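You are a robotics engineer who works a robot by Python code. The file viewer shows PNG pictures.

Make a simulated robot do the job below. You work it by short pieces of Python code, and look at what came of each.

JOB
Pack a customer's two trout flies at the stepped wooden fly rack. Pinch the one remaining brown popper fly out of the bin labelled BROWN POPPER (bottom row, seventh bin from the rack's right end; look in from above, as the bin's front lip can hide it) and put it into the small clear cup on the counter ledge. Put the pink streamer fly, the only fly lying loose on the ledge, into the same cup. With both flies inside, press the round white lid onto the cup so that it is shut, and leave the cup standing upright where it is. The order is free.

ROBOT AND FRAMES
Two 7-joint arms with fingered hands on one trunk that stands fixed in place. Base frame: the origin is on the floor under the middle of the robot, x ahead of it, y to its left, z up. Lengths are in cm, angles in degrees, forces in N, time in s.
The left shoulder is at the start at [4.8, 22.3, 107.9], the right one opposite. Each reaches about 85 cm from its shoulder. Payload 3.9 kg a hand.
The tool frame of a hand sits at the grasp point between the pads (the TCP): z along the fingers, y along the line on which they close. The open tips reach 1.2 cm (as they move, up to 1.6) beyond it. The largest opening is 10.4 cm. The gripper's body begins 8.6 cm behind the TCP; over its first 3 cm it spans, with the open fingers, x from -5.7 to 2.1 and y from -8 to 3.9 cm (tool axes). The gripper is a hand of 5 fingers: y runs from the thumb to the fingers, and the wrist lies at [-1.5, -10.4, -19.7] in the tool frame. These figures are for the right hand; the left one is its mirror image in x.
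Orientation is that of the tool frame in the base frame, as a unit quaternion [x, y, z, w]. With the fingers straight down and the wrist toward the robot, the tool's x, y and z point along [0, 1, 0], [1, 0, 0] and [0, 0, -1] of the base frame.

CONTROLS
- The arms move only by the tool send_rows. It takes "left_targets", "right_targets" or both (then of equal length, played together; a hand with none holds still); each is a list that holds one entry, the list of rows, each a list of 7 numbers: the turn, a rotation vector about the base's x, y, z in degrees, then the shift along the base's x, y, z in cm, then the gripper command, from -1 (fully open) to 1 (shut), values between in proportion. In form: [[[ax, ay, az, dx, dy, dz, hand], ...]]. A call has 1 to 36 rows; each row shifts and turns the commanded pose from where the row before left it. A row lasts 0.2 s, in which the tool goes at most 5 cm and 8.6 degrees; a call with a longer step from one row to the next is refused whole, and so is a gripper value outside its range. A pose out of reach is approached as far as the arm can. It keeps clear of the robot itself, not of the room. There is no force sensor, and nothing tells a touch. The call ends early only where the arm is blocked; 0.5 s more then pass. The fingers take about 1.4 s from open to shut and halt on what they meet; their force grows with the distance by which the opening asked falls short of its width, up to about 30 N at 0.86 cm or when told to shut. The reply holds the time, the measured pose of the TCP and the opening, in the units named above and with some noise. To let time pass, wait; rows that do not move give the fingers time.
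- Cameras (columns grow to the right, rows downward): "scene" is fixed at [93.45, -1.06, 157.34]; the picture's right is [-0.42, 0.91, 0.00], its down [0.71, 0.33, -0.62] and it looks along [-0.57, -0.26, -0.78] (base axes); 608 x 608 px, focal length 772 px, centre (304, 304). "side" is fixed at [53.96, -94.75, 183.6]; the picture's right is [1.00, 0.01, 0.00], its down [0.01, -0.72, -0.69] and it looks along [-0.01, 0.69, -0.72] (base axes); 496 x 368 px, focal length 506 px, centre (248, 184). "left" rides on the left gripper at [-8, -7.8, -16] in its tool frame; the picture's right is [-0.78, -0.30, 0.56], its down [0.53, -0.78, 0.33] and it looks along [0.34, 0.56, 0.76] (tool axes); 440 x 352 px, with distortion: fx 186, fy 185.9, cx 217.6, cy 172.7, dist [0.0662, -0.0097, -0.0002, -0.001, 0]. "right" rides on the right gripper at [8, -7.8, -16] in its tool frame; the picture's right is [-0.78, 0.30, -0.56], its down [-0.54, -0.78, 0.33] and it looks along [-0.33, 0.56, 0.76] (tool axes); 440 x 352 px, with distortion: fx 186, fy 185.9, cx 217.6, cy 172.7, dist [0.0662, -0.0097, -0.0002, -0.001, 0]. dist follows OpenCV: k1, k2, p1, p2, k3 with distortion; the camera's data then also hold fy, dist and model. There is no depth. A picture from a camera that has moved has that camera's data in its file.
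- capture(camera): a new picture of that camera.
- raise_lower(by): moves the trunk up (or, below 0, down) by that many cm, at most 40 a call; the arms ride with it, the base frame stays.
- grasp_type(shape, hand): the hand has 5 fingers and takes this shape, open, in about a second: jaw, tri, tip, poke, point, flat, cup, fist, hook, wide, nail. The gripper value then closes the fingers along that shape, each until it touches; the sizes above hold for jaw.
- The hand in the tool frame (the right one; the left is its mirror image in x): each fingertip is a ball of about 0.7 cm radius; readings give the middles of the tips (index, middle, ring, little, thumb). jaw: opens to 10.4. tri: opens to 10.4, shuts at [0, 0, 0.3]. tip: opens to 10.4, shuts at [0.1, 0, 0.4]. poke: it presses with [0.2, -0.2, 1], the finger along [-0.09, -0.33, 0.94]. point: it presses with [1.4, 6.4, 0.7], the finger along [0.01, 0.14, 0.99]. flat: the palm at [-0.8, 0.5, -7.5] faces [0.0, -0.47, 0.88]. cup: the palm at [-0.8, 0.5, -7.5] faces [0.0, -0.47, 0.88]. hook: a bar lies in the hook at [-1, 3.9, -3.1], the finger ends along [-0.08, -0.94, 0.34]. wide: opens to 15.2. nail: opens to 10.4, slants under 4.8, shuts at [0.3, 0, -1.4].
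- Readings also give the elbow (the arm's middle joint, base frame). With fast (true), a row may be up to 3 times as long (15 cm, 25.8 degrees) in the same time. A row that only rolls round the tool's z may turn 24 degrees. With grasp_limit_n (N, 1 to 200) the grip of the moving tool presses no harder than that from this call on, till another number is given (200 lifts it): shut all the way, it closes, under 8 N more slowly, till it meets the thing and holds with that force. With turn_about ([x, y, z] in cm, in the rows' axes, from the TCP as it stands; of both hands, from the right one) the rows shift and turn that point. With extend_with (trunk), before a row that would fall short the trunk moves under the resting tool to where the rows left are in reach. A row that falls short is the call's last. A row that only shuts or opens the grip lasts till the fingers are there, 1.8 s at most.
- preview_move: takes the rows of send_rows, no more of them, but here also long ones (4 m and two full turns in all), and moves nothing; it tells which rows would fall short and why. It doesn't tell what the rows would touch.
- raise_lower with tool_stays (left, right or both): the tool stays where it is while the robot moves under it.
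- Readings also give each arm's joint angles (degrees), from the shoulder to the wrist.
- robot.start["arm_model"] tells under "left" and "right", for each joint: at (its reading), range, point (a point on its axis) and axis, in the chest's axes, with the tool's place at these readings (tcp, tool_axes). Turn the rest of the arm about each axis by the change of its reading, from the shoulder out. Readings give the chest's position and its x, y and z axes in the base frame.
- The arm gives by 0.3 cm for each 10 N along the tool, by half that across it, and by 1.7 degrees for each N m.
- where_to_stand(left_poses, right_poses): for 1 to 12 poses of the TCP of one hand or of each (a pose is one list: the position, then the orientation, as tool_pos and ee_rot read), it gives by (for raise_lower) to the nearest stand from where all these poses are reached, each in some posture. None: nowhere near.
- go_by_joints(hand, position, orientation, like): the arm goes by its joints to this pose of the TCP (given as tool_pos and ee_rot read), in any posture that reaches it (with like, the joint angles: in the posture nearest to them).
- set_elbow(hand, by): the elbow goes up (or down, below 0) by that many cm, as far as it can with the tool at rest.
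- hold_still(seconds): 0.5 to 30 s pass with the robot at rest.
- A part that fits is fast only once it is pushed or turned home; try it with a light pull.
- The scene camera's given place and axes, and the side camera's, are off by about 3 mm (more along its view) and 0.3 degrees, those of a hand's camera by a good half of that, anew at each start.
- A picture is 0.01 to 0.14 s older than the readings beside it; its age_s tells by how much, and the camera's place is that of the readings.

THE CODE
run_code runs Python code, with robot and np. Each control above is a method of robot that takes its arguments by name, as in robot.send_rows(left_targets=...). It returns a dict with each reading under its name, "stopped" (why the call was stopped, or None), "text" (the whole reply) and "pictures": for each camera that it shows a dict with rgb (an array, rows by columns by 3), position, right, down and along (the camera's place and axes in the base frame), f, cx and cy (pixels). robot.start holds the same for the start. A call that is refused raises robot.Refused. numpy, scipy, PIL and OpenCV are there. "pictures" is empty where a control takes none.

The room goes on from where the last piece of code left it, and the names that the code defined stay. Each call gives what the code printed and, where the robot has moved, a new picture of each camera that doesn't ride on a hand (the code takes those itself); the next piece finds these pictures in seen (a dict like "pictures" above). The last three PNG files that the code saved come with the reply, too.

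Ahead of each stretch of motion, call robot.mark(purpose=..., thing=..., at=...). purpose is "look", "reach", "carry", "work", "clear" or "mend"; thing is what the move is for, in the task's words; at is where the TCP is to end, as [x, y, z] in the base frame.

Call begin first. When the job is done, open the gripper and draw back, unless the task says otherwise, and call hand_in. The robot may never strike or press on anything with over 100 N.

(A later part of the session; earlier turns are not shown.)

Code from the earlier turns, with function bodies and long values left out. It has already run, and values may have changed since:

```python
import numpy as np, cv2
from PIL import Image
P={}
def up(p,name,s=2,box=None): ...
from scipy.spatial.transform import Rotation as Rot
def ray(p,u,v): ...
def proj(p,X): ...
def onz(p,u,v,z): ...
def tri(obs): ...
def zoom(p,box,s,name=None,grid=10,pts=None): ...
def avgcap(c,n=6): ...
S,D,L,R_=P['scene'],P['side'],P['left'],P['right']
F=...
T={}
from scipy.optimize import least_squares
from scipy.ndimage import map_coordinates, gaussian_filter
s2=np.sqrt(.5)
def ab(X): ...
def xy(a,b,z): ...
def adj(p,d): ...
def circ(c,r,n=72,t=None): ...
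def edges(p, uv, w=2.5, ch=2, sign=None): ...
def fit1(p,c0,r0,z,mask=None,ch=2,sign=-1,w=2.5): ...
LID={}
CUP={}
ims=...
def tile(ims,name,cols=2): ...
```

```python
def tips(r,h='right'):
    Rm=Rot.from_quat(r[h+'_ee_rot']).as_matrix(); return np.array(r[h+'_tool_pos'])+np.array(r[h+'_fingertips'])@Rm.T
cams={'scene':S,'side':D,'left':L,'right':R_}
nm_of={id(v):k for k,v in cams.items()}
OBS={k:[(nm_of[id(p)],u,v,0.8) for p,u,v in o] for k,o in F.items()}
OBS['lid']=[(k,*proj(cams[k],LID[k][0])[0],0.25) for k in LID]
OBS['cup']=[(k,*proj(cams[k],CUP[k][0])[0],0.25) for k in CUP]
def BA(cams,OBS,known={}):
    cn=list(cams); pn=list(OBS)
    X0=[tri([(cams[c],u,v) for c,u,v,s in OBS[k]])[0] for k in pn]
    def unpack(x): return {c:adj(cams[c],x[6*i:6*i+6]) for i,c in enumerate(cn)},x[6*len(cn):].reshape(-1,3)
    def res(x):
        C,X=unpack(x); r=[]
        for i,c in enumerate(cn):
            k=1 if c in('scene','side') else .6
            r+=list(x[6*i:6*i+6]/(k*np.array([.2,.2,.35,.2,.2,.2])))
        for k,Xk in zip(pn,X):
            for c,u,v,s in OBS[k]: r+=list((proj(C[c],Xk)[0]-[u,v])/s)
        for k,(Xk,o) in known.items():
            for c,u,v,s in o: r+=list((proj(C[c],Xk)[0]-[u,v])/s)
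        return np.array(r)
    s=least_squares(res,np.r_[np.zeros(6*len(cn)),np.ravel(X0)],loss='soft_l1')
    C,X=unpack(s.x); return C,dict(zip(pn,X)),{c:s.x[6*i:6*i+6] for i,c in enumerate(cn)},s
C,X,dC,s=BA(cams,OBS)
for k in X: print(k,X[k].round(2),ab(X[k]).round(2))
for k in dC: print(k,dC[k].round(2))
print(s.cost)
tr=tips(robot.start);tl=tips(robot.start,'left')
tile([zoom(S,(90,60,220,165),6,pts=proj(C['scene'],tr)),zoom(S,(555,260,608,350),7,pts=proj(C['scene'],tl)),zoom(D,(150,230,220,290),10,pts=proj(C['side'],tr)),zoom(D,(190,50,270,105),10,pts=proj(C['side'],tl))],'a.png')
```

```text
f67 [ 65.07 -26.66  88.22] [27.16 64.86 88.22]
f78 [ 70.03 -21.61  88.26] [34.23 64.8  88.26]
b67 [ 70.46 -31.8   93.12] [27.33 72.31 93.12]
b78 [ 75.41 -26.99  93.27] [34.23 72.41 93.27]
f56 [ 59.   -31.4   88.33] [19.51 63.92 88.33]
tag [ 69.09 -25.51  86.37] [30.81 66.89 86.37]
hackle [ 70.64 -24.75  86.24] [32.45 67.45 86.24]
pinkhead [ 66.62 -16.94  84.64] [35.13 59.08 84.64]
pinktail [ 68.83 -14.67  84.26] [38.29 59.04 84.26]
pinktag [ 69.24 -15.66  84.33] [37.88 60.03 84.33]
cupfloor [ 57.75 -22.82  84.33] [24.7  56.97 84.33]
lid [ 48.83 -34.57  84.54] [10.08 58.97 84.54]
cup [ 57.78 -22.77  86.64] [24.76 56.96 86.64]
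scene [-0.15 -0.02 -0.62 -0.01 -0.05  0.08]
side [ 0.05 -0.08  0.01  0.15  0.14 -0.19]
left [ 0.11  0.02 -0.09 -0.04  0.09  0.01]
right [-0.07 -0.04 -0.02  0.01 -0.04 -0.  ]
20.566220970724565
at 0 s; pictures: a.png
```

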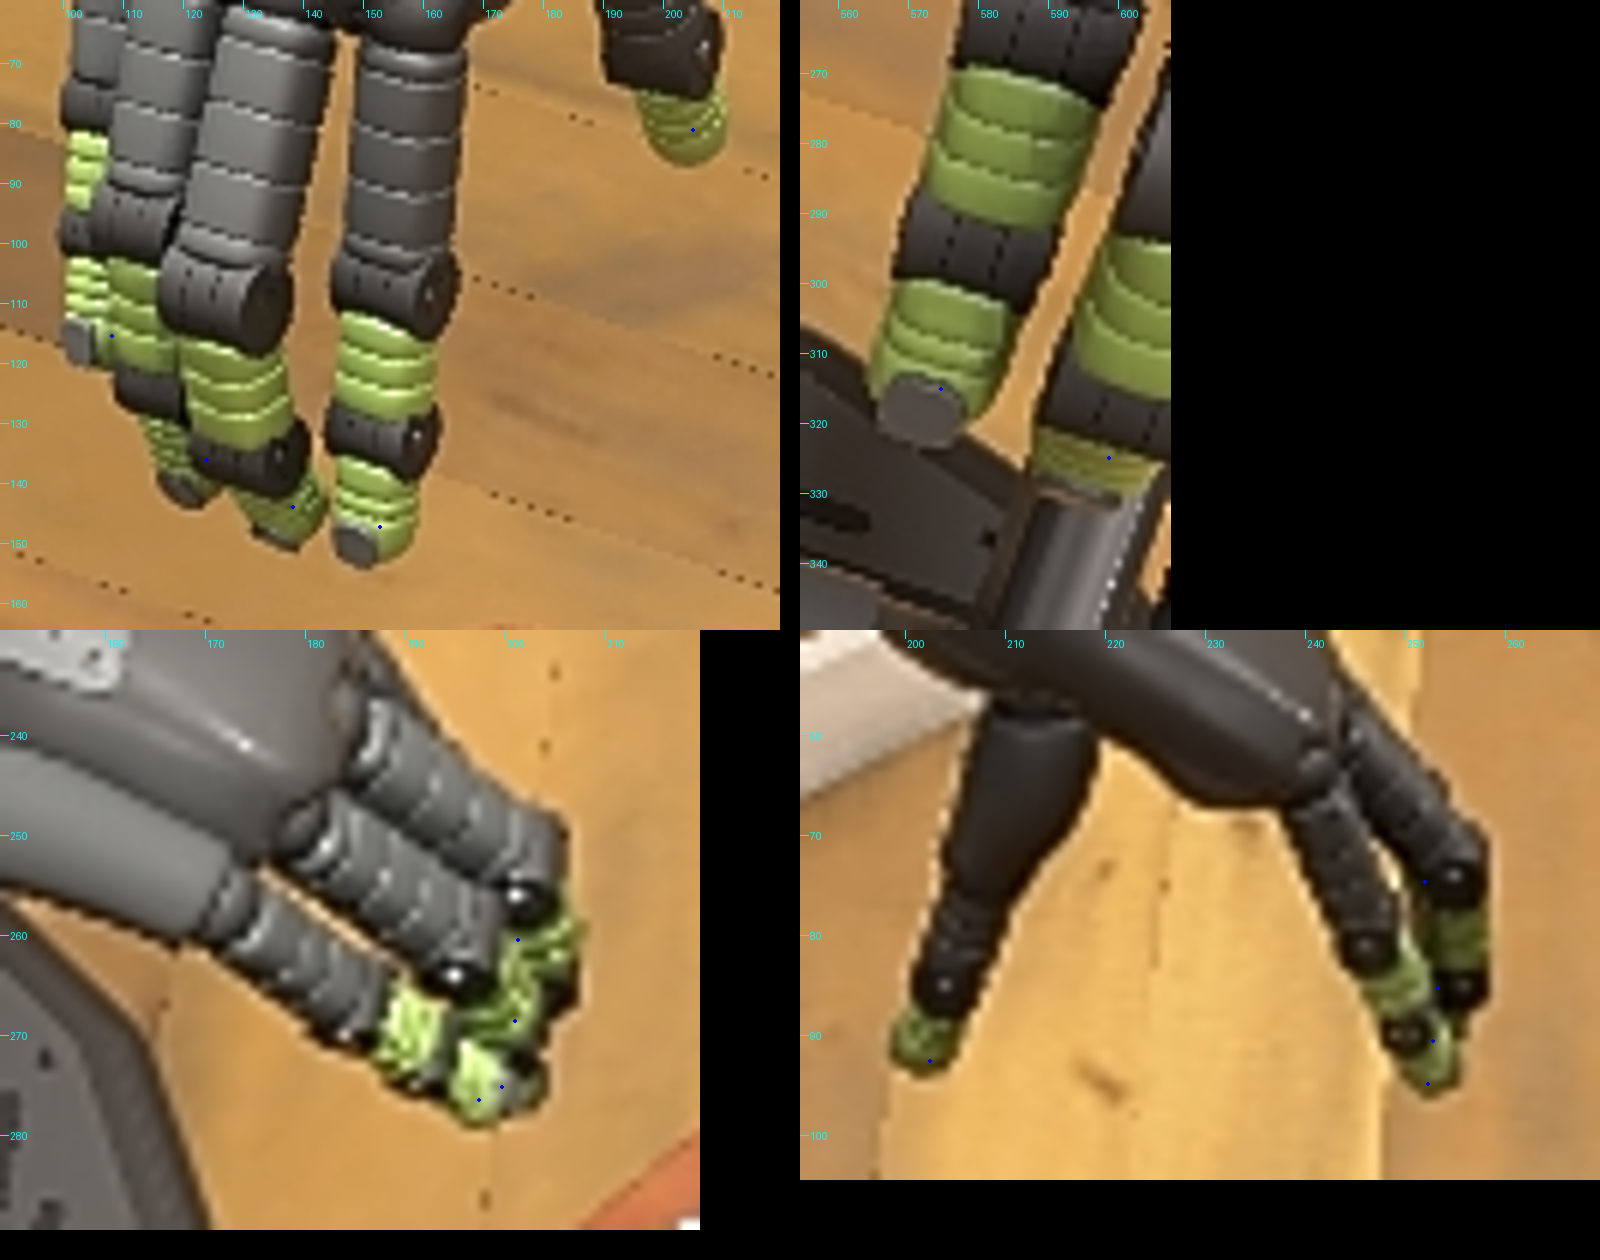

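```python
known={'rt':(tr[4],[('scene',203.5,80.3,.8)]),'ri':(tr[0],[('scene',151.5,146.7,.8)]),'rm':(tr[1],[('scene',136.5,144.2,.8)]),
'li':(tl[0],[('scene',572.7,313.5,1.),('side',251.8,92.8,.7)]),'lt':(tl[4],[('side',201.7,90.7,.7)]),'rl':(tr[3],[('side',196.7,275.8,.7)])}
OBS.pop('f56')
C,X,dC,s=BA(cams,OBS,known)
for k in X: print(k,X[k].round(2),ab(X[k]).round(2))
for k in dC: print(k,dC[k].round(2))
R0=np.array([[0,1,0],[1,0,0],[0,0,-1.]])
def ori(yaw,pitch=0,roll=0):
    # yaw about base z, then lean about tool x (pitch) and tool y (roll)
    return Rot.from_euler('z',yaw,degrees=True)*Rot.from_matrix(R0)*Rot.from_euler('xy',[pitch,roll],degrees=True)
def gv(gap): return float(np.clip(1-2*gap/10.4,-1,1))
def long_rows(p0,r0,poses,g=-1):
    rows=[]
    for p,r in poses:
        rows.append([*np.degrees((r*r0.inv()).as_rotvec()),*(np.array(p)-p0),g]); p0=np.array(p,float); r0=r
    return [[float(v) for v in r] for r in rows]
st=robot.start
poses=[((67.6,-15.9,95),ori(-45)),((67.6,-15.9,83.2),ori(-45)),((67.6,-15.9,91),ori(-45)),((57.7,-22.8,90),ori(-45)),((57.7,-22.8,86),ori(-45)),((70.6,-24.7,97),ori(-65)),((70.6,-24.7,84.5),ori(-65)),((70.6,-24.7,95),ori(-65)),((57.7,-22.8,88),ori(-45)),((48.8,-34.6,92),ori(-20)),((48.8,-34.6,85),ori(-20))]
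r=robot.preview_move(right_targets=[long_rows(np.array(st['right_tool_pos']),Rot.from_quat(st['right_ee_rot']),poses)])
print(r['text'])
```

```text
f67 [ 65.08 -26.66  88.03] [27.17 64.87 88.03]
f78 [ 70.05 -21.62  88.05] [34.25 64.82 88.05]
b67 [ 70.45 -31.8   92.97] [27.33 72.31 92.97]
b78 [ 75.43 -27.02  93.09] [34.23 72.44 93.09]
tag [ 69.11 -25.52  86.17] [30.82 66.92 86.17]
hackle [ 70.67 -24.76  86.02] [32.46 67.48 86.02]
pinkhead [ 66.65 -16.92  84.41] [35.17 59.1  84.41]
pinktail [ 68.87 -14.65  84.01] [38.34 59.06 84.01]
pinktag [ 69.28 -15.65  84.09] [37.93 60.05 84.09]
cupfloor [ 57.76 -22.8   84.11] [24.72 56.97 84.11]
lid [ 48.82 -34.55  84.37] [10.09 58.95 84.37]
cup [ 57.79 -22.75  86.43] [24.78 56.96 86.43]
scene [-0.02 -0.06 -0.71 -0.11 -0.09  0.27]
side [ 0.08 -0.03  0.42  0.09  0.15 -0.11]
left [ 0.12  0.08 -0.04 -0.06  0.08  0.05]
right [-0.16 -0.01  0.07 -0.04 -0.05 -0.01]
right hand would fall short: row 1, 2, 3, 4, 6, 7, 8, 9 (row 1: joint 1, 2 at its end (1 is at the shoulder); short by 8.2 cm and 10.0 degrees; another posture of the arm reaches the last pose; with extend_with the robot looks for a place from which the rows are in reach)
right fingertips at the last pose, as now bent (base frame): [[54.4, -36.0, 84.8], [53.9, -37.6, 84.7], [53.3, -39.2, 85.1], [52.6, -40.5, 87.0], [43.2, -32.5, 84.9]]
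at 0 s; pictures: scene, side
```

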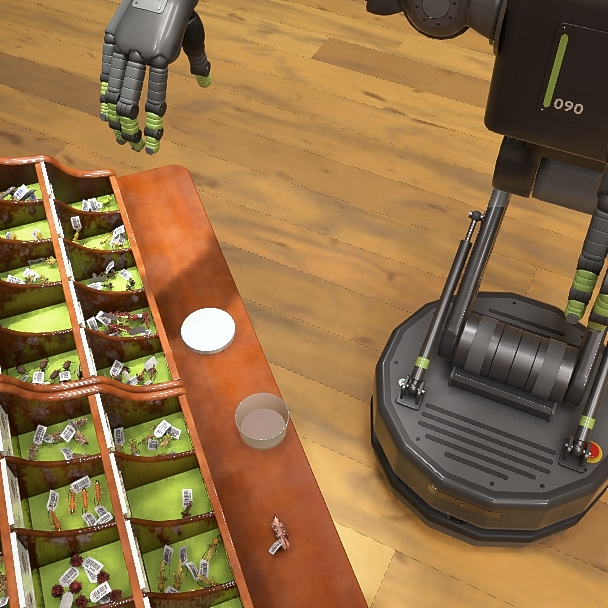

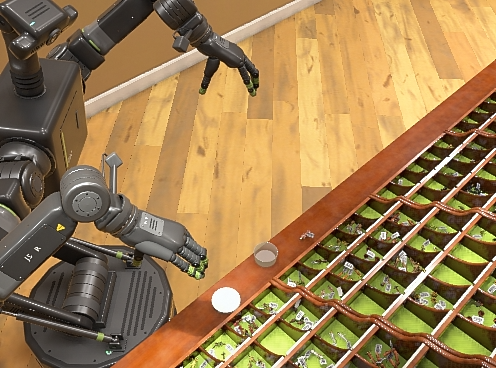

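```python
AM=robot.start['arm_model']
def fk(h,q,rd=None,full=False):
    rd=rd or robot.start
    m=AM[h]; Rr=np.eye(3); t=np.zeros(3); pts=[]
    for i in range(7):
        a=np.array(m['axis'][i]);a=a/np.linalg.norm(a); p=np.array(m['point'][i])
        pts.append(Rr@p+t)
        Ri=Rot.from_rotvec(a*np.radians(q[i]-m['at'][i])).as_matrix()
        t=Rr@(p-Ri@p)+t; Rr=Rr@Ri
    Cm=np.array(rd['chest axes']).T; cp=np.array(rd['chest position'])
    pos=cp+Cm@(Rr@np.array(m['tcp'])+t); Rm=Cm@Rr@np.array(m['tool_axes']).T
    if full: return pos,Rm,np.array([cp+Cm@p for p in pts])
    return pos,Rm
print(fk('right',AM['right']['at'],full=True))
def ik(h,p,r,q0,rd=None,w=0.002):
    lo,hi=np.array(AM[h]['range']).T; Rt=r.as_matrix()
    def f(q):
        pos,Rm=fk(h,q,rd); return np.r_[pos-p,np.degrees(Rot.from_matrix(Rm@Rt.T).as_rotvec())*.3,w*(q-q0)]
    s=least_squares(f,np.clip(q0,lo+3,hi-3),bounds=(lo+2,hi-2)); return s.x,np.linalg.norm(s.fun[:6])
rng=np.random.default_rng(0)
for h in ['right','left']:
  for p,y in [((67.6,-15.9,83.2),-45),((70.6,-24.7,84.5),-65),((70.6,-24.7,97),-65),((57.7,-22.8,86),-45)]:
    lo,hi=np.array(AM[h]['range']).T
    print(h,p,y)
    for k in range(7):
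        q0=np.array(AM[h]['at']) if k==0 else rng.uniform(lo,hi)
        q,e=ik(h,np.array(p),ori(y),q0)
        if e<.3 or k==0: print('  ',k,q.round(0),round(e,2),fk(h,q,full=True)[2][3].round(0))
```

```text
(array([ 39.155881, -40.732389, 107.597137]), array([[-7.28490000e-04,  9.99940960e-01,  9.96200000e-05],
       [ 1.00000417e+00,  6.71740000e-04, -7.62080000e-04],
       [-7.51580000e-04,  9.99700000e-05, -9.99945310e-01]]), array([[  4.659282, -15.308576, 107.788317],
       [  4.652081, -22.258597, 107.787735],
       [  4.574033, -32.050067, 108.608975],
       [  5.987212, -54.815302, 111.721697],
       [ 13.722245, -51.983419, 117.162022],
       [ 28.710478, -42.228462, 127.316775],
       [ 32.01868 , -42.230254, 122.921348]]))
right (67.6, -15.9, 83.2) -45
   0 [-64. 145.  56.  91.  64. -55. 111.] 8.39 [ 31. -40. 116.]
   1 [ 117.    4. -145.   62.   96.  -59.  101.] 0.0 [ 36. -23. 117.]
right (70.6, -24.7, 84.5) -65
   0 [ 80.   7. -44.  40.   7. -97.  79.] 0.01 [ 36. -25. 100.]
   1 [  90.   13.  -76.   40. -141.   92.  -90.] 0.0 [ 37. -27. 104.]
   2 [  96.   13.  -95.   40. -124.   87.  -86.] 0.01 [ 37. -28. 107.]
   4 [  79.  -19.   40.   40.  105.   81. -124.] 0.0 [ 35. -13. 100.]
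   5 [ 79.   6. -38.  40.   2. -97.  77.] 0.01 [ 36. -24.  99.]
   6 [ 84.  10. -56.  40.  20. -95.  84.] 0.0 [ 37. -26. 101.]
right (70.6, -24.7, 97) -65
   0 [-64. 145.  74.  76.  69. -80. 104.] 6.55 [ 31. -39. 116.]
   6 [  89.   -2.  -13.   36.  -22. -103.   63.] 0.01 [ 37. -21. 105.]
right (57.7, -22.8, 86) -45
   0 [-64. 145.  60.  97.  67. -80. 111.] 0.37 [ 31. -40. 116.]
   1 [ 131.   21. -145.   96.   82.  -61.  117.] 0.0 [ 31. -33. 124.]
   2 [  67.   30.  -50.   96.   24. -113.   80.] 0.01 [ 30. -37.  94.]
   5 [  67.   30.  -50.   96.   24. -113.   80.] 0.01 [ 30. -37.  94.]
left (67.6, -15.9, 83.2) -45
   0 [  96.  -13. -102.   35.  -90.   41. -170.] 2.21 [ 36.  13. 106.]
left (70.6, -24.7, 84.5) -65
   0 [  97.  -20. -113.   32.  -90.   26. -170.] 8.57 [ 35.   9. 107.]
left (70.6, -24.7, 97) -65
   0 [ 107.  -18. -101.   35.  -90.   36. -170.] 8.91 [ 35.  10. 112.]
left (57.7, -22.8, 86) -45
   0 [  97.  -16.  -95.   47. -100.   51. -158.] 0.0 [ 36.  11. 108.]
   3 [ 105.  -18. -112.   47.   99.  -43.   23.] 0.0 [ 35.  11. 111.]
at 0 s; pictures: none, as the robot has not moved
```

```python
def ik3(h,p,r,q0,q3):
    lo,hi=np.array(AM[h]['range']).T; Rt=r.as_matrix()
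    def f(q):
        pos,Rm=fk(h,q); return np.r_[pos-p,np.degrees(Rot.from_matrix(Rm@Rt.T).as_rotvec())*.3,.1*(q[2]-q3)]
    s=least_squares(f,np.clip(q0,lo+3,hi-3),bounds=(lo+2,hi-2)); return s.x,np.linalg.norm(s.fun[:6])
for q3 in [-70,-95,-120]:
  print('q3',q3)
  for p,y in [((67.6,-15.9,95),-45),((67.6,-15.9,83.2),-45),((57.7,-22.8,86),-45),((70.6,-24.7,97),-65),((70.6,-24.7,84.5),-65),((48.8,-34.6,85),-20),((57.7,-22.8,87),-20)]:
    q,e=ik3('right',np.array(p),ori(y),np.array([100,15,-100,60,60,-85,90.]),q3)
    print('  ',p,y,q.round(0),round(e,2),fk('right',q,full=True)[2][3].round(0))
qa=np.array(AM['right']['at'])
qb,e=ik3('right',np.array((67.0,-16,95)),ori(-45),np.array([100,15,-100,60,60,-85,90.]),-100)
for t in np.linspace(0,1,11):
    pos,Rm,pts=fk('right',qa+(qb-qa)*t,full=True); print(round(t,1),pos.round(1),ab(pos).round(1),Rm[:,2].round(2),Rm[:,1].round(2),'elbow',pts[3].round(0),'wrist',pts[5].round(0))
pp=[[*p,*ori(y).as_quat()] for p,y in [((67.6,-15.9,95),-45),((67.6,-15.9,83.2),-45),((57.7,-22.8,86),-45),((70.6,-24.7,97),-65),((70.6,-24.7,84.5),-65),((48.8,-34.6,85),-20)]]
pp=[[float(v) for v in x] for x in pp]
print(robot.where_to_stand(right_poses=pp)['text'])
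print(robot.where_to_stand(left_poses=pp[:3])['text'])
print(robot.where_to_stand(left_poses=pp[:5])['text'])
```

```text
q3 -70
   (67.6, -15.9, 95) -45 [  95.   14.  -70.   61.   40. -102.   80.] 0.0 [ 37. -29. 107.]
   (67.6, -15.9, 83.2) -45 [ 82.  15. -70.  62.  32. -94.  84.] 0.0 [ 36. -29. 100.]
   (57.7, -22.8, 86) -45 [  81.   36.  -70.   96.   40. -106.   92.] 0.0 [ 31. -40. 100.]
   (70.6, -24.7, 97) -65 [ 100.   10.  -70.   36.   37. -101.   81.] 0.0 [ 37. -26. 110.]
   (70.6, -24.7, 84.5) -65 [ 88.  12. -70.  40.  33. -93.  88.] 0.0 [ 37. -27. 103.]
   (48.8, -34.6, 85) -20 [ 75.  72. -70. 119.  49. -78.  69.] 0.0 [ 16. -53. 104.]
   (57.7, -22.8, 87) -20 [ 81.  44. -70. 102.  45. -89.  72.] 0.0 [ 29. -44. 102.]
q3 -95
   (67.6, -15.9, 95) -45 [107.  16. -95.  61.  62. -92.  88.] 0.0 [ 36. -29. 113.]
   (67.6, -15.9, 83.2) -45 [ 95.  16. -95.  62.  53. -85.  94.] 0.0 [ 37. -30. 106.]
   (57.7, -22.8, 86) -45 [ 98.  38. -95.  96.  54. -94. 103.] 0.0 [ 32. -41. 108.]
   (70.6, -24.7, 97) -65 [107.  11. -95.  36.  61. -95.  86.] 0.0 [ 37. -27. 113.]
   (70.6, -24.7, 84.5) -65 [ 96.  13. -95.  40.  56. -87.  94.] 0.0 [ 37. -28. 107.]
   (48.8, -34.6, 85) -20 [ 97.  73. -95. 119.  51. -72.  74.] 0.0 [ 16. -53. 107.]
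   (57.7, -22.8, 87) -20 [100.  46. -95. 102.  54. -79.  81.] 0.0 [ 29. -44. 109.]
q3 -120
   (67.6, -15.9, 95) -45 [ 119.   12. -120.   61.   83.  -79.   92.] 0.0 [ 35. -28. 119.]
   (67.6, -15.9, 83.2) -45 [ 107.   13. -120.   62.   74.  -73.  100.] 0.0 [ 37. -28. 112.]
   (57.7, -22.8, 86) -45 [ 116.   34. -120.   96.   67.  -80.  111.] 0.0 [ 32. -39. 116.]
   (70.6, -24.7, 97) -65 [ 115.    9. -120.   36.   85.  -87.   88.] 0.0 [ 36. -26. 116.]
   (70.6, -24.7, 84.5) -65 [ 104.   11. -120.   40.   79.  -79.   98.] 0.0 [ 37. -27. 110.]
   (48.8, -34.6, 85) -20 [ 118.   71. -120.  119.   54.  -66.   79.] 0.0 [ 17. -53. 111.]
   (57.7, -22.8, 87) -20 [ 118.   42. -120.  102.   63.  -66.   89.] 0.0 [ 29. -43. 116.]
0.0 [ 39.2 -40.7 107.6] [ -1.1  56.5 107.6] [ 0. -0. -1.] [1. 0. 0.] elbow [  6. -55. 112.] wrist [ 29. -42. 127.]
0.1 [ 41.  -42.7 103.8] [ -1.2  59.2 103.8] [-0.03  0.21 -0.98] [ 0.99 -0.16 -0.06] elbow [  7. -55. 107.] wrist [ 31. -47. 123.]
0.2 [ 43.6 -42.4  99.5] [ 0.8 60.8 99.5] [-0.06  0.39 -0.92] [ 0.95 -0.25 -0.17] elbow [  9. -54. 103.] wrist [ 34. -49. 119.]
0.3 [ 46.7 -40.   95.4] [ 4.7 61.4 95.4] [-0.11  0.53 -0.84] [ 0.91 -0.29 -0.3 ] elbow [ 12. -53. 100.] wrist [ 39. -49. 114.]
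0.4 [ 50.1 -35.9  92. ] [10.1 60.8 92. ] [-0.16  0.6  -0.78] [ 0.86 -0.3  -0.41] elbow [ 17. -51.  98.] wrist [ 44. -46. 111.]
0.5 [ 53.3 -30.6  89.6] [16.  59.4 89.6] [-0.23  0.62 -0.75] [ 0.82 -0.3  -0.49] elbow [ 21. -49.  98.] wrist [ 48. -41. 109.]
0.6 [ 56.1 -25.2  88.1] [21.8 57.5 88.1] [-0.28  0.59 -0.76] [ 0.78 -0.33 -0.54] elbow [ 26. -46.  99.] wrist [ 53. -34. 108.]
0.7 [ 58.5 -20.6  87.5] [26.8 55.9 87.5] [-0.29  0.5  -0.81] [ 0.75 -0.4  -0.52] elbow [ 30. -42. 101.] wrist [ 56. -27. 109.]
0.8 [ 61.  -17.3  88.1] [30.9 55.4 88.1] [-0.26  0.38 -0.89] [ 0.75 -0.5  -0.43] elbow [ 33. -38. 105.] wrist [ 57. -21. 110.]
0.9 [ 63.8 -15.9  90.4] [33.9 56.3 90.4] [-0.16  0.2  -0.96] [ 0.74 -0.62 -0.26] elbow [ 35. -34. 109.] wrist [ 58. -15. 112.]
1.0 [ 67. -16.  95.] [36.1 58.7 95. ] [-0.  0. -1.] [ 0.71 -0.71  0.  ] elbow [ 36. -30. 114.] wrist [ 59. -10. 115.]
by: -10.0
by: None
by: None
at 0 s; pictures: scene, side
```

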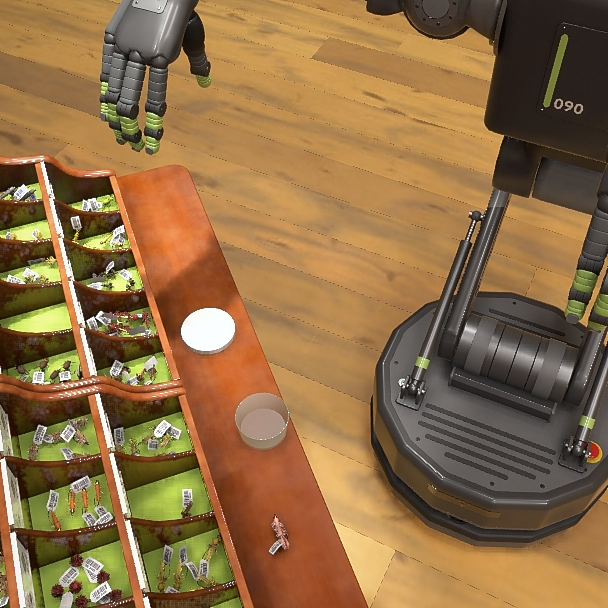

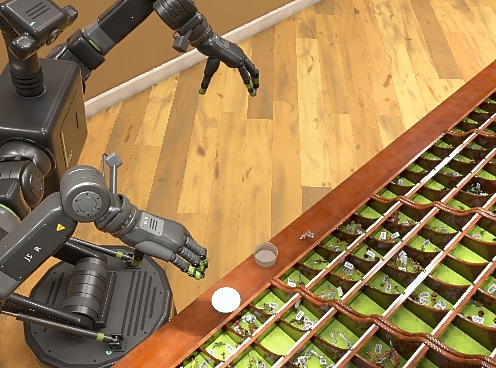

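```python
for x in pp: print(np.round(x[:3],1),robot.where_to_stand(right_poses=[x])['text'])
for y in [-30,-45,-55]:
    x=[70.6,-24.7,84.5,*[float(v) for v in ori(y).as_quat()]]; x2=[70.6,-24.7,95,*x[3:]]
    print(y,robot.where_to_stand(right_poses=[x,x2])['text'])
p0=np.array(st['right_tool_pos']);r0=Rot.from_quat(st['right_ee_rot'])
for via in [[((39,-38,95),ori(0))],[((42,-36,97),ori(10))],[((48,-34,93),ori(0))],[((40,-30,100),ori(0))],[((55,-30,97),ori(0))]]:
    r=robot.preview_move(right_targets=[long_rows(p0,r0,via+poses[:8])]); print(via[0][0],r['text'][:260])
print([k for k in r])
```

```text
[ 67.6 -15.9  95. ] by: -10.0
[ 67.6 -15.9  83.2] by: -20.0
[ 57.7 -22.8  86. ] by: 0.0
[ 70.6 -24.7  97. ] by: -10.0
[ 70.6 -24.7  84.5] by: -20.0
[ 48.8 -34.6  85. ] by: 0.0
-30 by: -10.0
-45 by: -20.0
-55 by: -20.0
(39, -38, 95) every row is in reach
right fingertips at the last pose, as now bent (base frame): [[73.5, -29.7, 94.8], [72.0, -30.5, 94.7], [70.5, -31.2, 95.1], [69.0, -31.6, 97.0], [68.0, -19.3, 94.9]]
(42, -36, 97) right hand would fall short: row 2, 3, 4, 5, 7, 8, 9 (row 2: joint 1, 2 at its end (1 is at the shoulder); short by 7.1 cm and 12.0 degrees; another posture of the arm reaches the last pose; with extend_with the robot looks for a place from which the rows are 
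(48, -34, 93) right hand would fall short: row 2, 3, 4, 5, 7, 8, 9 (row 2: joint 1, 2 at its end (1 is at the shoulder); short by 7.1 cm and 12.0 degrees; another posture of the arm reaches the last pose; with extend_with the robot looks for a place from which the rows are 
(40, -30, 100) right hand would fall short: row 2, 3, 4, 5, 7, 8, 9 (row 2: joint 1, 2 at its end (1 is at the shoulder); short by 7.9 cm and 11.0 degrees; another posture of the arm reaches the last pose; with extend_with the robot looks for a place from which the rows are 
(55, -30, 97) right hand would fall short: row 2, 3, 4, 5, 7, 8, 9 (row 2: joint 1, 2 at its end (1 is at the shoulder); short by 6.6 cm and 16.0 degrees; another posture of the arm reaches the last pose; with extend_with the robot looks for a place from which the rows are 
['stopped', 'text', 'right hand would fall short', 'right fingertips at the last pose, as now bent (base frame)', 'pictures']
at 0 s; pictures: scene, side
```

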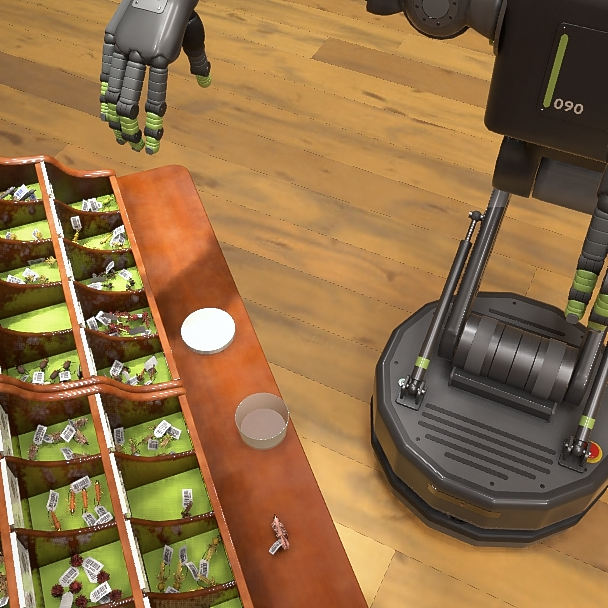

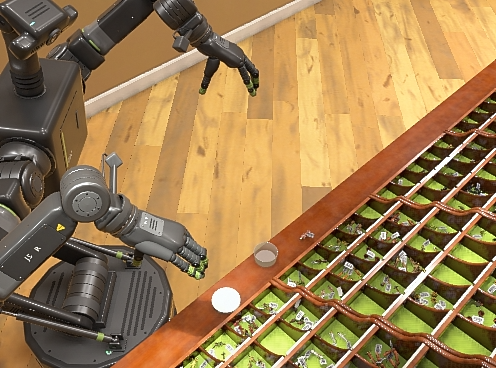

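```python
from scipy.interpolate import CubicSpline, PchipInterpolator
def path_rows(p0,r0,way,g0,g1,vmax=3.5,wmax=6.5,gspan=(0,1),nmin=2,n=None):
    # way: list of (pos, Rotation); a smooth curve with eased ends
    Ps=np.array([p0]+[w[0] for w in way],float); Vs=np.array([np.zeros(3)]+[np.degrees((w[1]*r0.inv()).as_rotvec()) for w in way])
    seg=np.maximum(np.linalg.norm(np.diff(Ps,axis=0),axis=1)/vmax,np.linalg.norm(np.diff(Vs,axis=0),axis=1)/wmax)+1e-6
    t=np.r_[0,np.cumsum(seg)]; f=PchipInterpolator(t,np.c_[Ps,Vs])
    tt=np.linspace(0,t[-1],400); Q=f(tt)
    ds=np.maximum(np.linalg.norm(np.diff(Q[:,:3],axis=0),axis=1)/vmax,np.linalg.norm(np.diff(Q[:,3:],axis=0),axis=1)/wmax)+1e-9
    sc=np.r_[0,np.cumsum(ds)]
    n=n or max(nmin,int(np.ceil(sc[-1]+1.5)))
    w=np.ones(n)
    if n>=4: w[0]=.5; w[-1]=.35; w[-2]=.75
    u=np.cumsum(w)/w.sum()
    Q=f(np.interp(u*sc[-1],sc,tt)); rows=[];pp_,rr=np.array(p0,float),r0
    for k,q in enumerate(Q):
        rq=Rot.from_rotvec(np.radians(q[3:]))*r0
        a=np.clip(((k+1)/n-gspan[0])/(gspan[1]-gspan[0]),0,1)
        rows.append([float(v) for v in [*np.degrees((rq*rr.inv()).as_rotvec()),*(q[:3]-pp_),g0+(g1-g0)*a]]); pp_,rr=q[:3],rq
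    return rows
for way in [[((39,-38.5,96),ori(0)),((49,-30,93.5),ori(-15)),((67.3,-16.2,91),ori(-45))],
            [((39,-38,95),ori(0)),((49,-30,93),ori(-20)),((67.3,-16.2,91),ori(-45))],
            [((39.5,-39,97),ori(0)),((47,-32,93),ori(-20)),((67.3,-16.2,91),ori(-45))]]:
    rows=path_rows(p0,r0,way,-1,gv(2.4))
    ext=long_rows(np.array(way[-1][0]),way[-1][1],poses[1:],gv(2.4))
    print(len(rows),robot.preview_move(right_targets=[rows+ext])['text'][:200])
```

```text
16 right hand would fall short: row 13, 14, 15, 16, 17, 18, 19, 21, 22, 23, 24 (row 13: joint 1, 2 at its end (1 is at the shoulder); short by 0.5 cm and 1.0 degrees; another posture of the arm reaches t
16 right hand would fall short: row 13, 14, 15, 16, 17, 18, 19, 21, 22, 23, 24 (row 13: joint 1, 2 at its end (1 is at the shoulder); short by 0.9 cm and 1.0 degrees; another posture of the arm reaches t
16 right hand would fall short: row 13, 14, 15, 16, 17, 18, 19, 21, 22, 23, 24 (row 13: joint 1, 2 at its end (1 is at the shoulder); short by 1.5 cm and 1.0 degrees; another posture of the arm reaches t
at 0 s; pictures: scene, side
```

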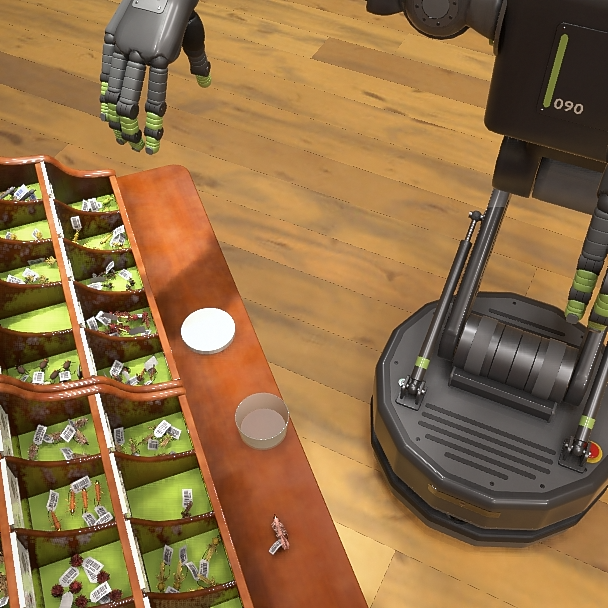

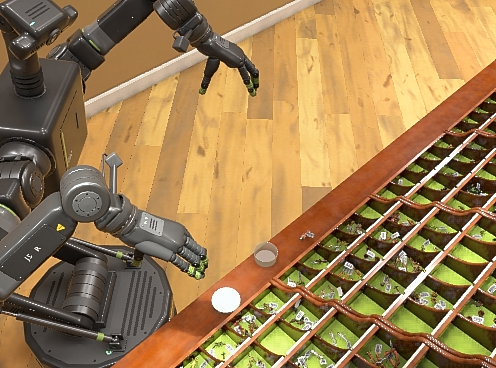

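```python
def jpath(qb):
    o=[]
    for t in np.linspace(0,1,21):
        pos,Rm,pts=fk('right',qa+(qb-qa)*t,full=True)
        tp=pos+np.array(st['right_fingertips'])@Rm.T
        o.append([pos[2],tp[:,2].min(),ab(tp)[:,1].max(),pts[3][2]])
    o=np.array(o); return o[:,0].min().round(1),o[:,1].min().round(1),o[:,2].max().round(1),o[:,3].min().round(1)
for p,y in [((67,-16.5,97),-45),((67,-16.5,100),-45),((65,-19,100),-45),((65,-19,103),-45),((60,-23,100),-30),((60,-23,100),-45),((55,-28,100),-20),((52,-30,100),-20)]:
    for q3 in [-50,-70,-95]:
        qb,e=ik3('right',np.array(p),ori(y),np.array([100,15,-100,60,60,-85,90.]),q3)
        print(p,y,qb.round(0),round(e,2),jpath(qb))
```

```text
(67, -16.5, 97) -45 [  88.   11.  -50.   62.   21. -110.   70.] 0.0 (np.float64(88.5), np.float64(85.7), np.float64(74.1), np.float64(94.1))
(67, -16.5, 97) -45 [  97.   16.  -70.   62.   42. -104.   80.] 0.0 (np.float64(88.9), np.float64(85.6), np.float64(71.5), np.float64(96.2))
(67, -16.5, 97) -45 [110.  17. -95.  62.  64. -93.  88.] 0.0 (np.float64(88.9), np.float64(85.0), np.float64(68.8), np.float64(97.9))
(67, -16.5, 100) -45 [  92.   10.  -50.   60.   23. -111.   68.] 0.0 (np.float64(90.1), np.float64(87.2), np.float64(74.4), np.float64(94.6))
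(67, -16.5, 100) -45 [ 100.   15.  -70.   60.   43. -105.   78.] 0.0 (np.float64(90.4), np.float64(87.1), np.float64(71.7), np.float64(96.6))
(67, -16.5, 100) -45 [112.  16. -95.  60.  66. -95.  85.] 0.0 (np.float64(90.4), np.float64(86.4), np.float64(68.9), np.float64(98.1))
(65, -19, 100) -45 [  91.   17.  -52.   69.   28. -113.   70.] 0.21 (np.float64(91.3), np.float64(88.7), np.float64(73.0), np.float64(95.5))
(65, -19, 100) -45 [ 100.   21.  -70.   69.   45. -107.   80.] 0.0 (np.float64(91.7), np.float64(88.6), np.float64(70.8), np.float64(97.4))
(65, -19, 100) -45 [113.  23. -95.  69.  66. -96.  88.] 0.0 (np.float64(91.9), np.float64(88.2), np.float64(68.2), np.float64(99.1))
(65, -19, 103) -45 [  95.   17.  -54.   67.   32. -113.   70.] 0.39 (np.float64(92.9), np.float64(90.1), np.float64(73.0), np.float64(96.3))
(65, -19, 103) -45 [ 103.   20.  -70.   67.   47. -109.   78.] 0.0 (np.float64(93.1), np.float64(89.9), np.float64(71.0), np.float64(97.7))
(65, -19, 103) -45 [116.  22. -95.  67.  68. -97.  85.] 0.0 (np.float64(93.2), np.float64(89.4), np.float64(68.4), np.float64(99.3))
(60, -23, 100) -30 [  86.   31.  -50.   91.   39. -112.   63.] 0.0 (np.float64(94.6), np.float64(92.7), np.float64(70.4), np.float64(97.3))
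(60, -23, 100) -30 [  99.   37.  -70.   91.   53. -103.   72.] 0.0 (np.float64(95.2), np.float64(93.0), np.float64(68.7), np.float64(99.9))
(60, -23, 100) -30 [116.  39. -95.  91.  68. -90.  80.] 0.0 (np.float64(95.5), np.float64(92.9), np.float64(67.0), np.float64(101.7))
(60, -23, 100) -45 [  93.   32.  -61.   87.   44. -113.   80.] 0.83 (np.float64(94.0), np.float64(91.6), np.float64(69.4), np.float64(98.3))
(60, -23, 100) -45 [  99.   33.  -70.   86.   50. -112.   84.] 0.0 (np.float64(93.9), np.float64(91.2), np.float64(68.6), np.float64(99.1))
(60, -23, 100) -45 [115.  34. -95.  86.  67. -99.  92.] 0.0 (np.float64(94.3), np.float64(91.1), np.float64(66.8), np.float64(101.0))
(55, -28, 100) -20 [  85.   47.  -50.  104.   52. -106.   58.] 0.0 (np.float64(97.2), np.float64(96.0), np.float64(68.3), np.float64(100.1))
(55, -28, 100) -20 [ 99.  53. -70. 104.  61. -96.  64.] 0.0 (np.float64(97.6), np.float64(96.2), np.float64(67.2), np.float64(102.6))
(55, -28, 100) -20 [118.  54. -95. 104.  70. -85.  69.] 0.0 (np.float64(97.8), np.float64(96.2), np.float64(66.1), np.float64(104.1))
(52, -30, 100) -20 [  85.   54.  -50.  110.   56. -105.   60.] 0.0 (np.float64(98.1), np.float64(96.9), np.float64(67.1), np.float64(101.4))
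(52, -30, 100) -20 [100.  59. -70. 110.  64. -96.  65.] 0.0 (np.float64(98.4), np.float64(97.2), np.float64(66.3), np.float64(103.7))
(52, -30, 100) -20 [119.  60. -95. 110.  70. -86.  69.] 0.0 (np.float64(98.5), np.float64(97.1), np.float64(65.5), np.float64(105.1))
at 0 s; pictures: none, as the robot has not moved
```

```python
robot.mark(purpose='reach',thing='pink streamer fly',at=[67.6,-15.9,83.5])
r=robot.grasp_type(shape='nail',hand='right')
qb,e=ik3('right',np.array((60,-23,100)),ori(-30),np.array([100,15,-100,60,60,-85,90.]),-95)
r=robot.go_by_joints(hand='right',position=[60,-23,100],orientation=[float(v) for v in ori(-30).as_quat()],like=[float(v) for v in qb])
print(r['text']); last=r
H1=avgcap('right',4); S1=avgcap('scene',4); D1=avgcap('side',4)
up(H1,'a.png',3); up(S1,'b.png',2)
```

```text
time_s: 5.8
left_tool_pos: [48.53, 2.99, 113.8]
left_ee_rot: [0.707, 0.707, 0.0, -0.002]
left_finger_gap: 10.39
left_shape: jaw
left_fingertips: [[-0.64, 5.83, 0.3], [1.13, 5.95, 0.37], [2.73, 6.05, -0.01], [4.32, 5.72, -1.9], [-0.05, -5.84, 0.22]]
left_joint angles: [131.6, 22.2, -86.3, 95.3, -92.1, 93.0, -107.0]
left_elbow: [30.21, 32.72, 126.17]
right_tool_pos: [59.95, -23.0, 99.98]
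right_ee_rot: [0.866, 0.5, 0.001, 0.001]
right_finger_gap: 10.38
right_shape: nail
right_fingertips: [[0.0, 5.75, 0.22], [-0.94, -0.35, -4.65], [-2.51, -0.68, -5.47], [-3.68, -0.77, -6.29], [0.01, -5.96, 0.18]]
right_joint angles: [110.8, 39.5, -89.2, 91.6, 63.9, -92.9, 78.9]
right_elbow: [30.35, -41.79, 114.91]
trunk travel left (down, up): [-20.0, 19.1]
chest position: [0.85, 0.01, 108.81]
chest axes: [[0.9919, 0.0001, -0.1271], [0.0, 1.0, 0.0007], [0.1271, -0.0007, 0.9919]]
at 6 s; pictures: scene, side, a.png, b.png
```

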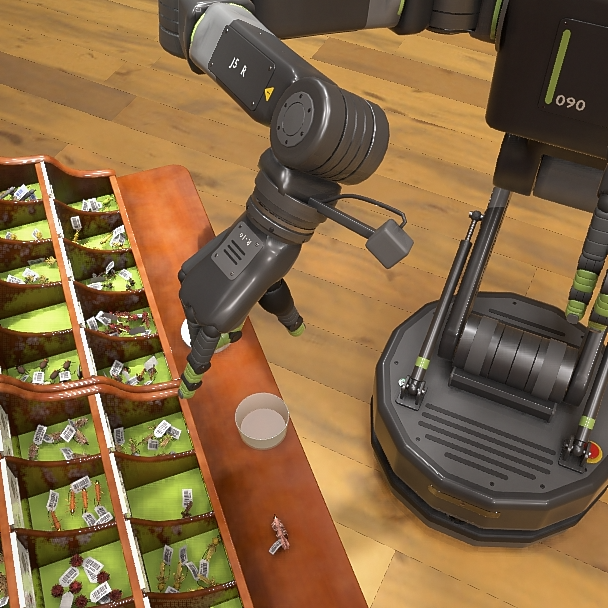

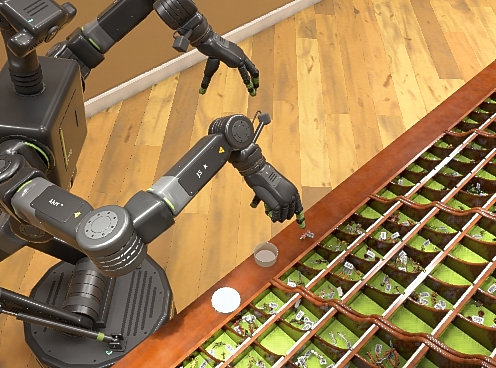

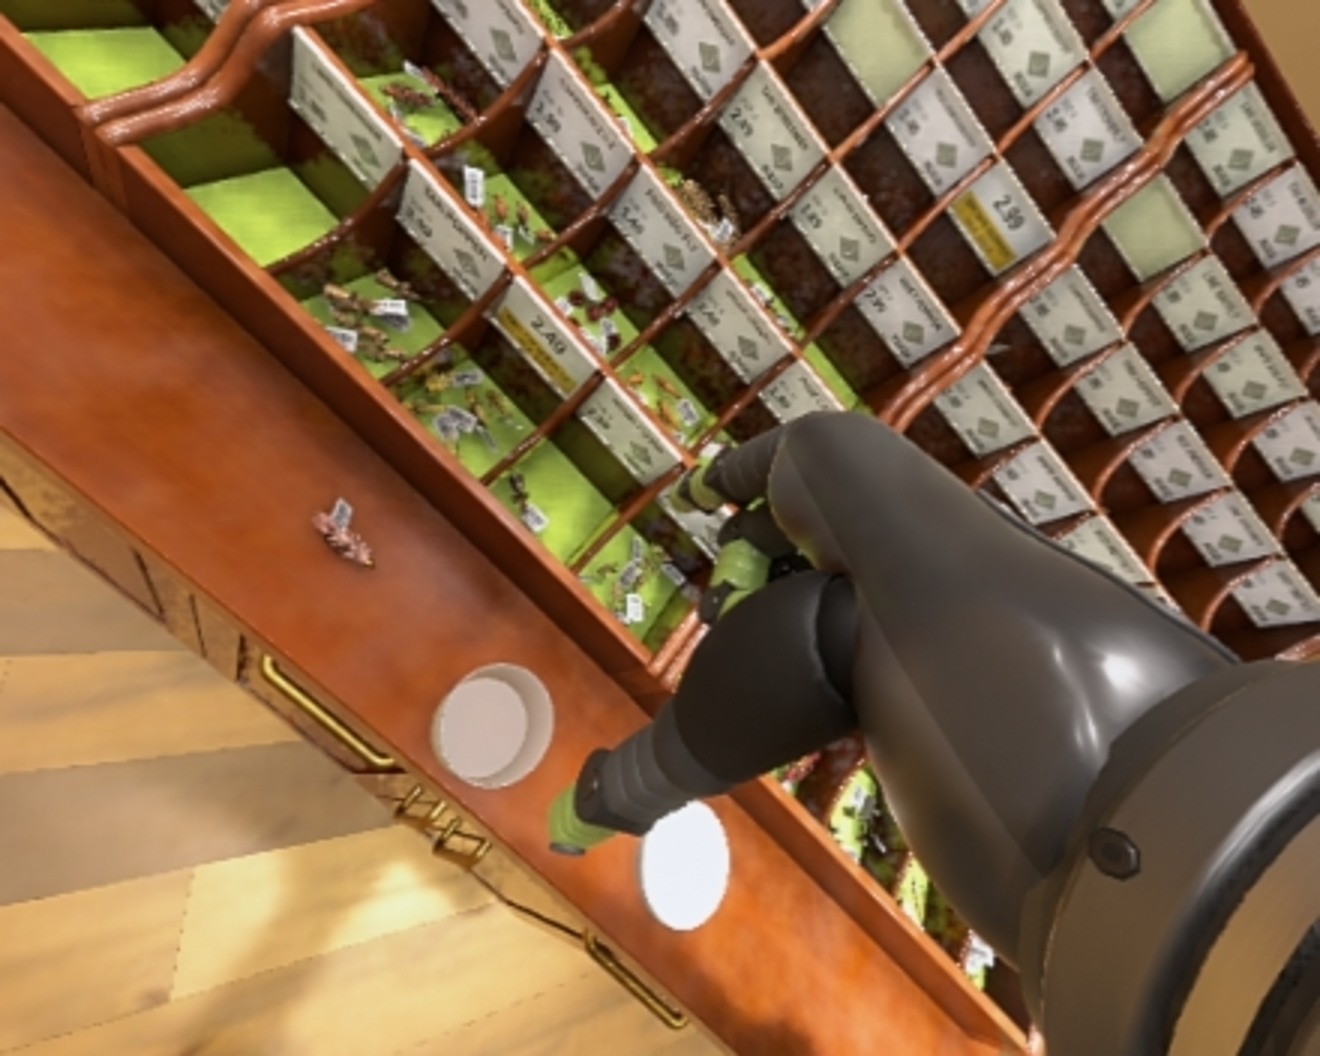

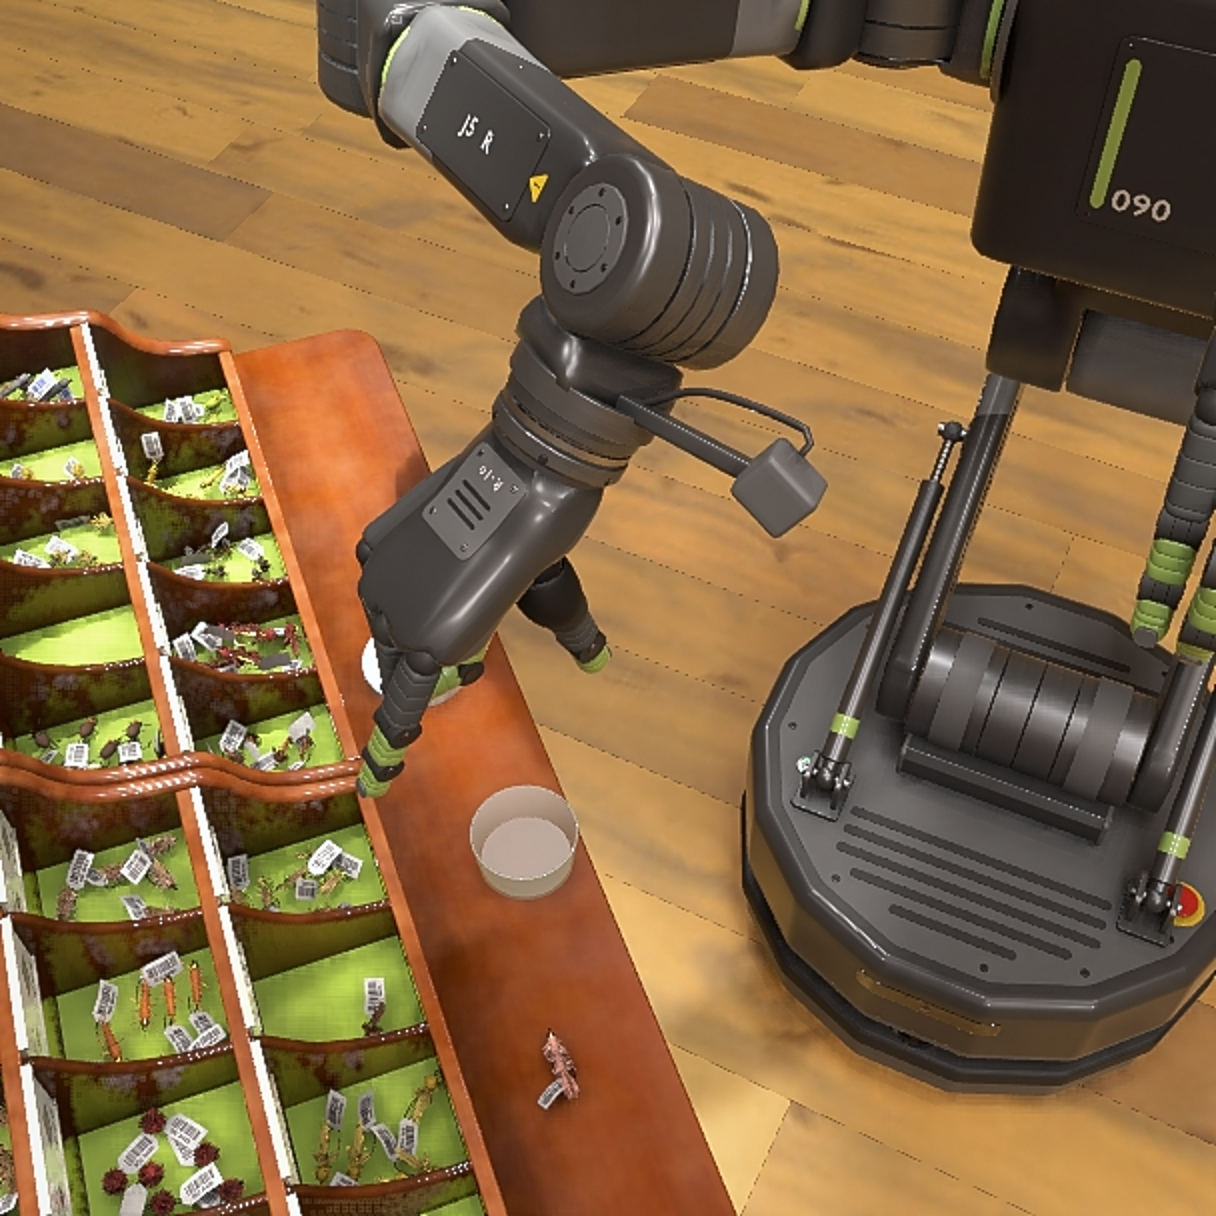

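```python
Hc=adj(H1,dC['right'])
pts=proj(Hc,[X[k] for k in ['f67','f78','b67','b78','tag','hackle','pinkhead','pinktail','pinktag','cup','lid']])
print(pts.round(1))
zoom(H1,(150,115,240,200),14,'a.png',grid=5,pts=pts)
zoom(H1,(95,158,135,198),24,'b.png',grid=5,pts=pts)
zoom(S1,(255,505,300,565),16,'c.png',grid=5,pts=proj(C['scene'],[X[k] for k in ['pinkhead','pinktail','pinktag']]))
for nm,uv,z,r0_ in [('cup',(164,241.5),86.43,2.87),('lid',(228,287),84.37,3.2)]:
    c,r_,E,e=fit1(Hc,X[nm],r0_,z,w=1.5); print(nm,c.round(2),round(r_,3),round(e,3),proj(Hc,c))
```

```text
[[191.  191.1]
 [160.5 161. ]
 [227.4 154.7]
 [201.  123.8]
 [178.9 172.2]
 [174.  164.1]
 [123.3 186.4]
 [106.4 172.9]
 [114.2 170.7]
 [167.  240.2]
 [229.  285.9]]
cup [ 57.79 -22.63  86.43] 2.914 0.015 [[166.13412204 240.38216495]]
lid [ 48.76 -34.45  84.37] 3.234 0.021 [[228.64494954 286.50564477]]
at 6 s; pictures: a.png, b.png, c.png
```

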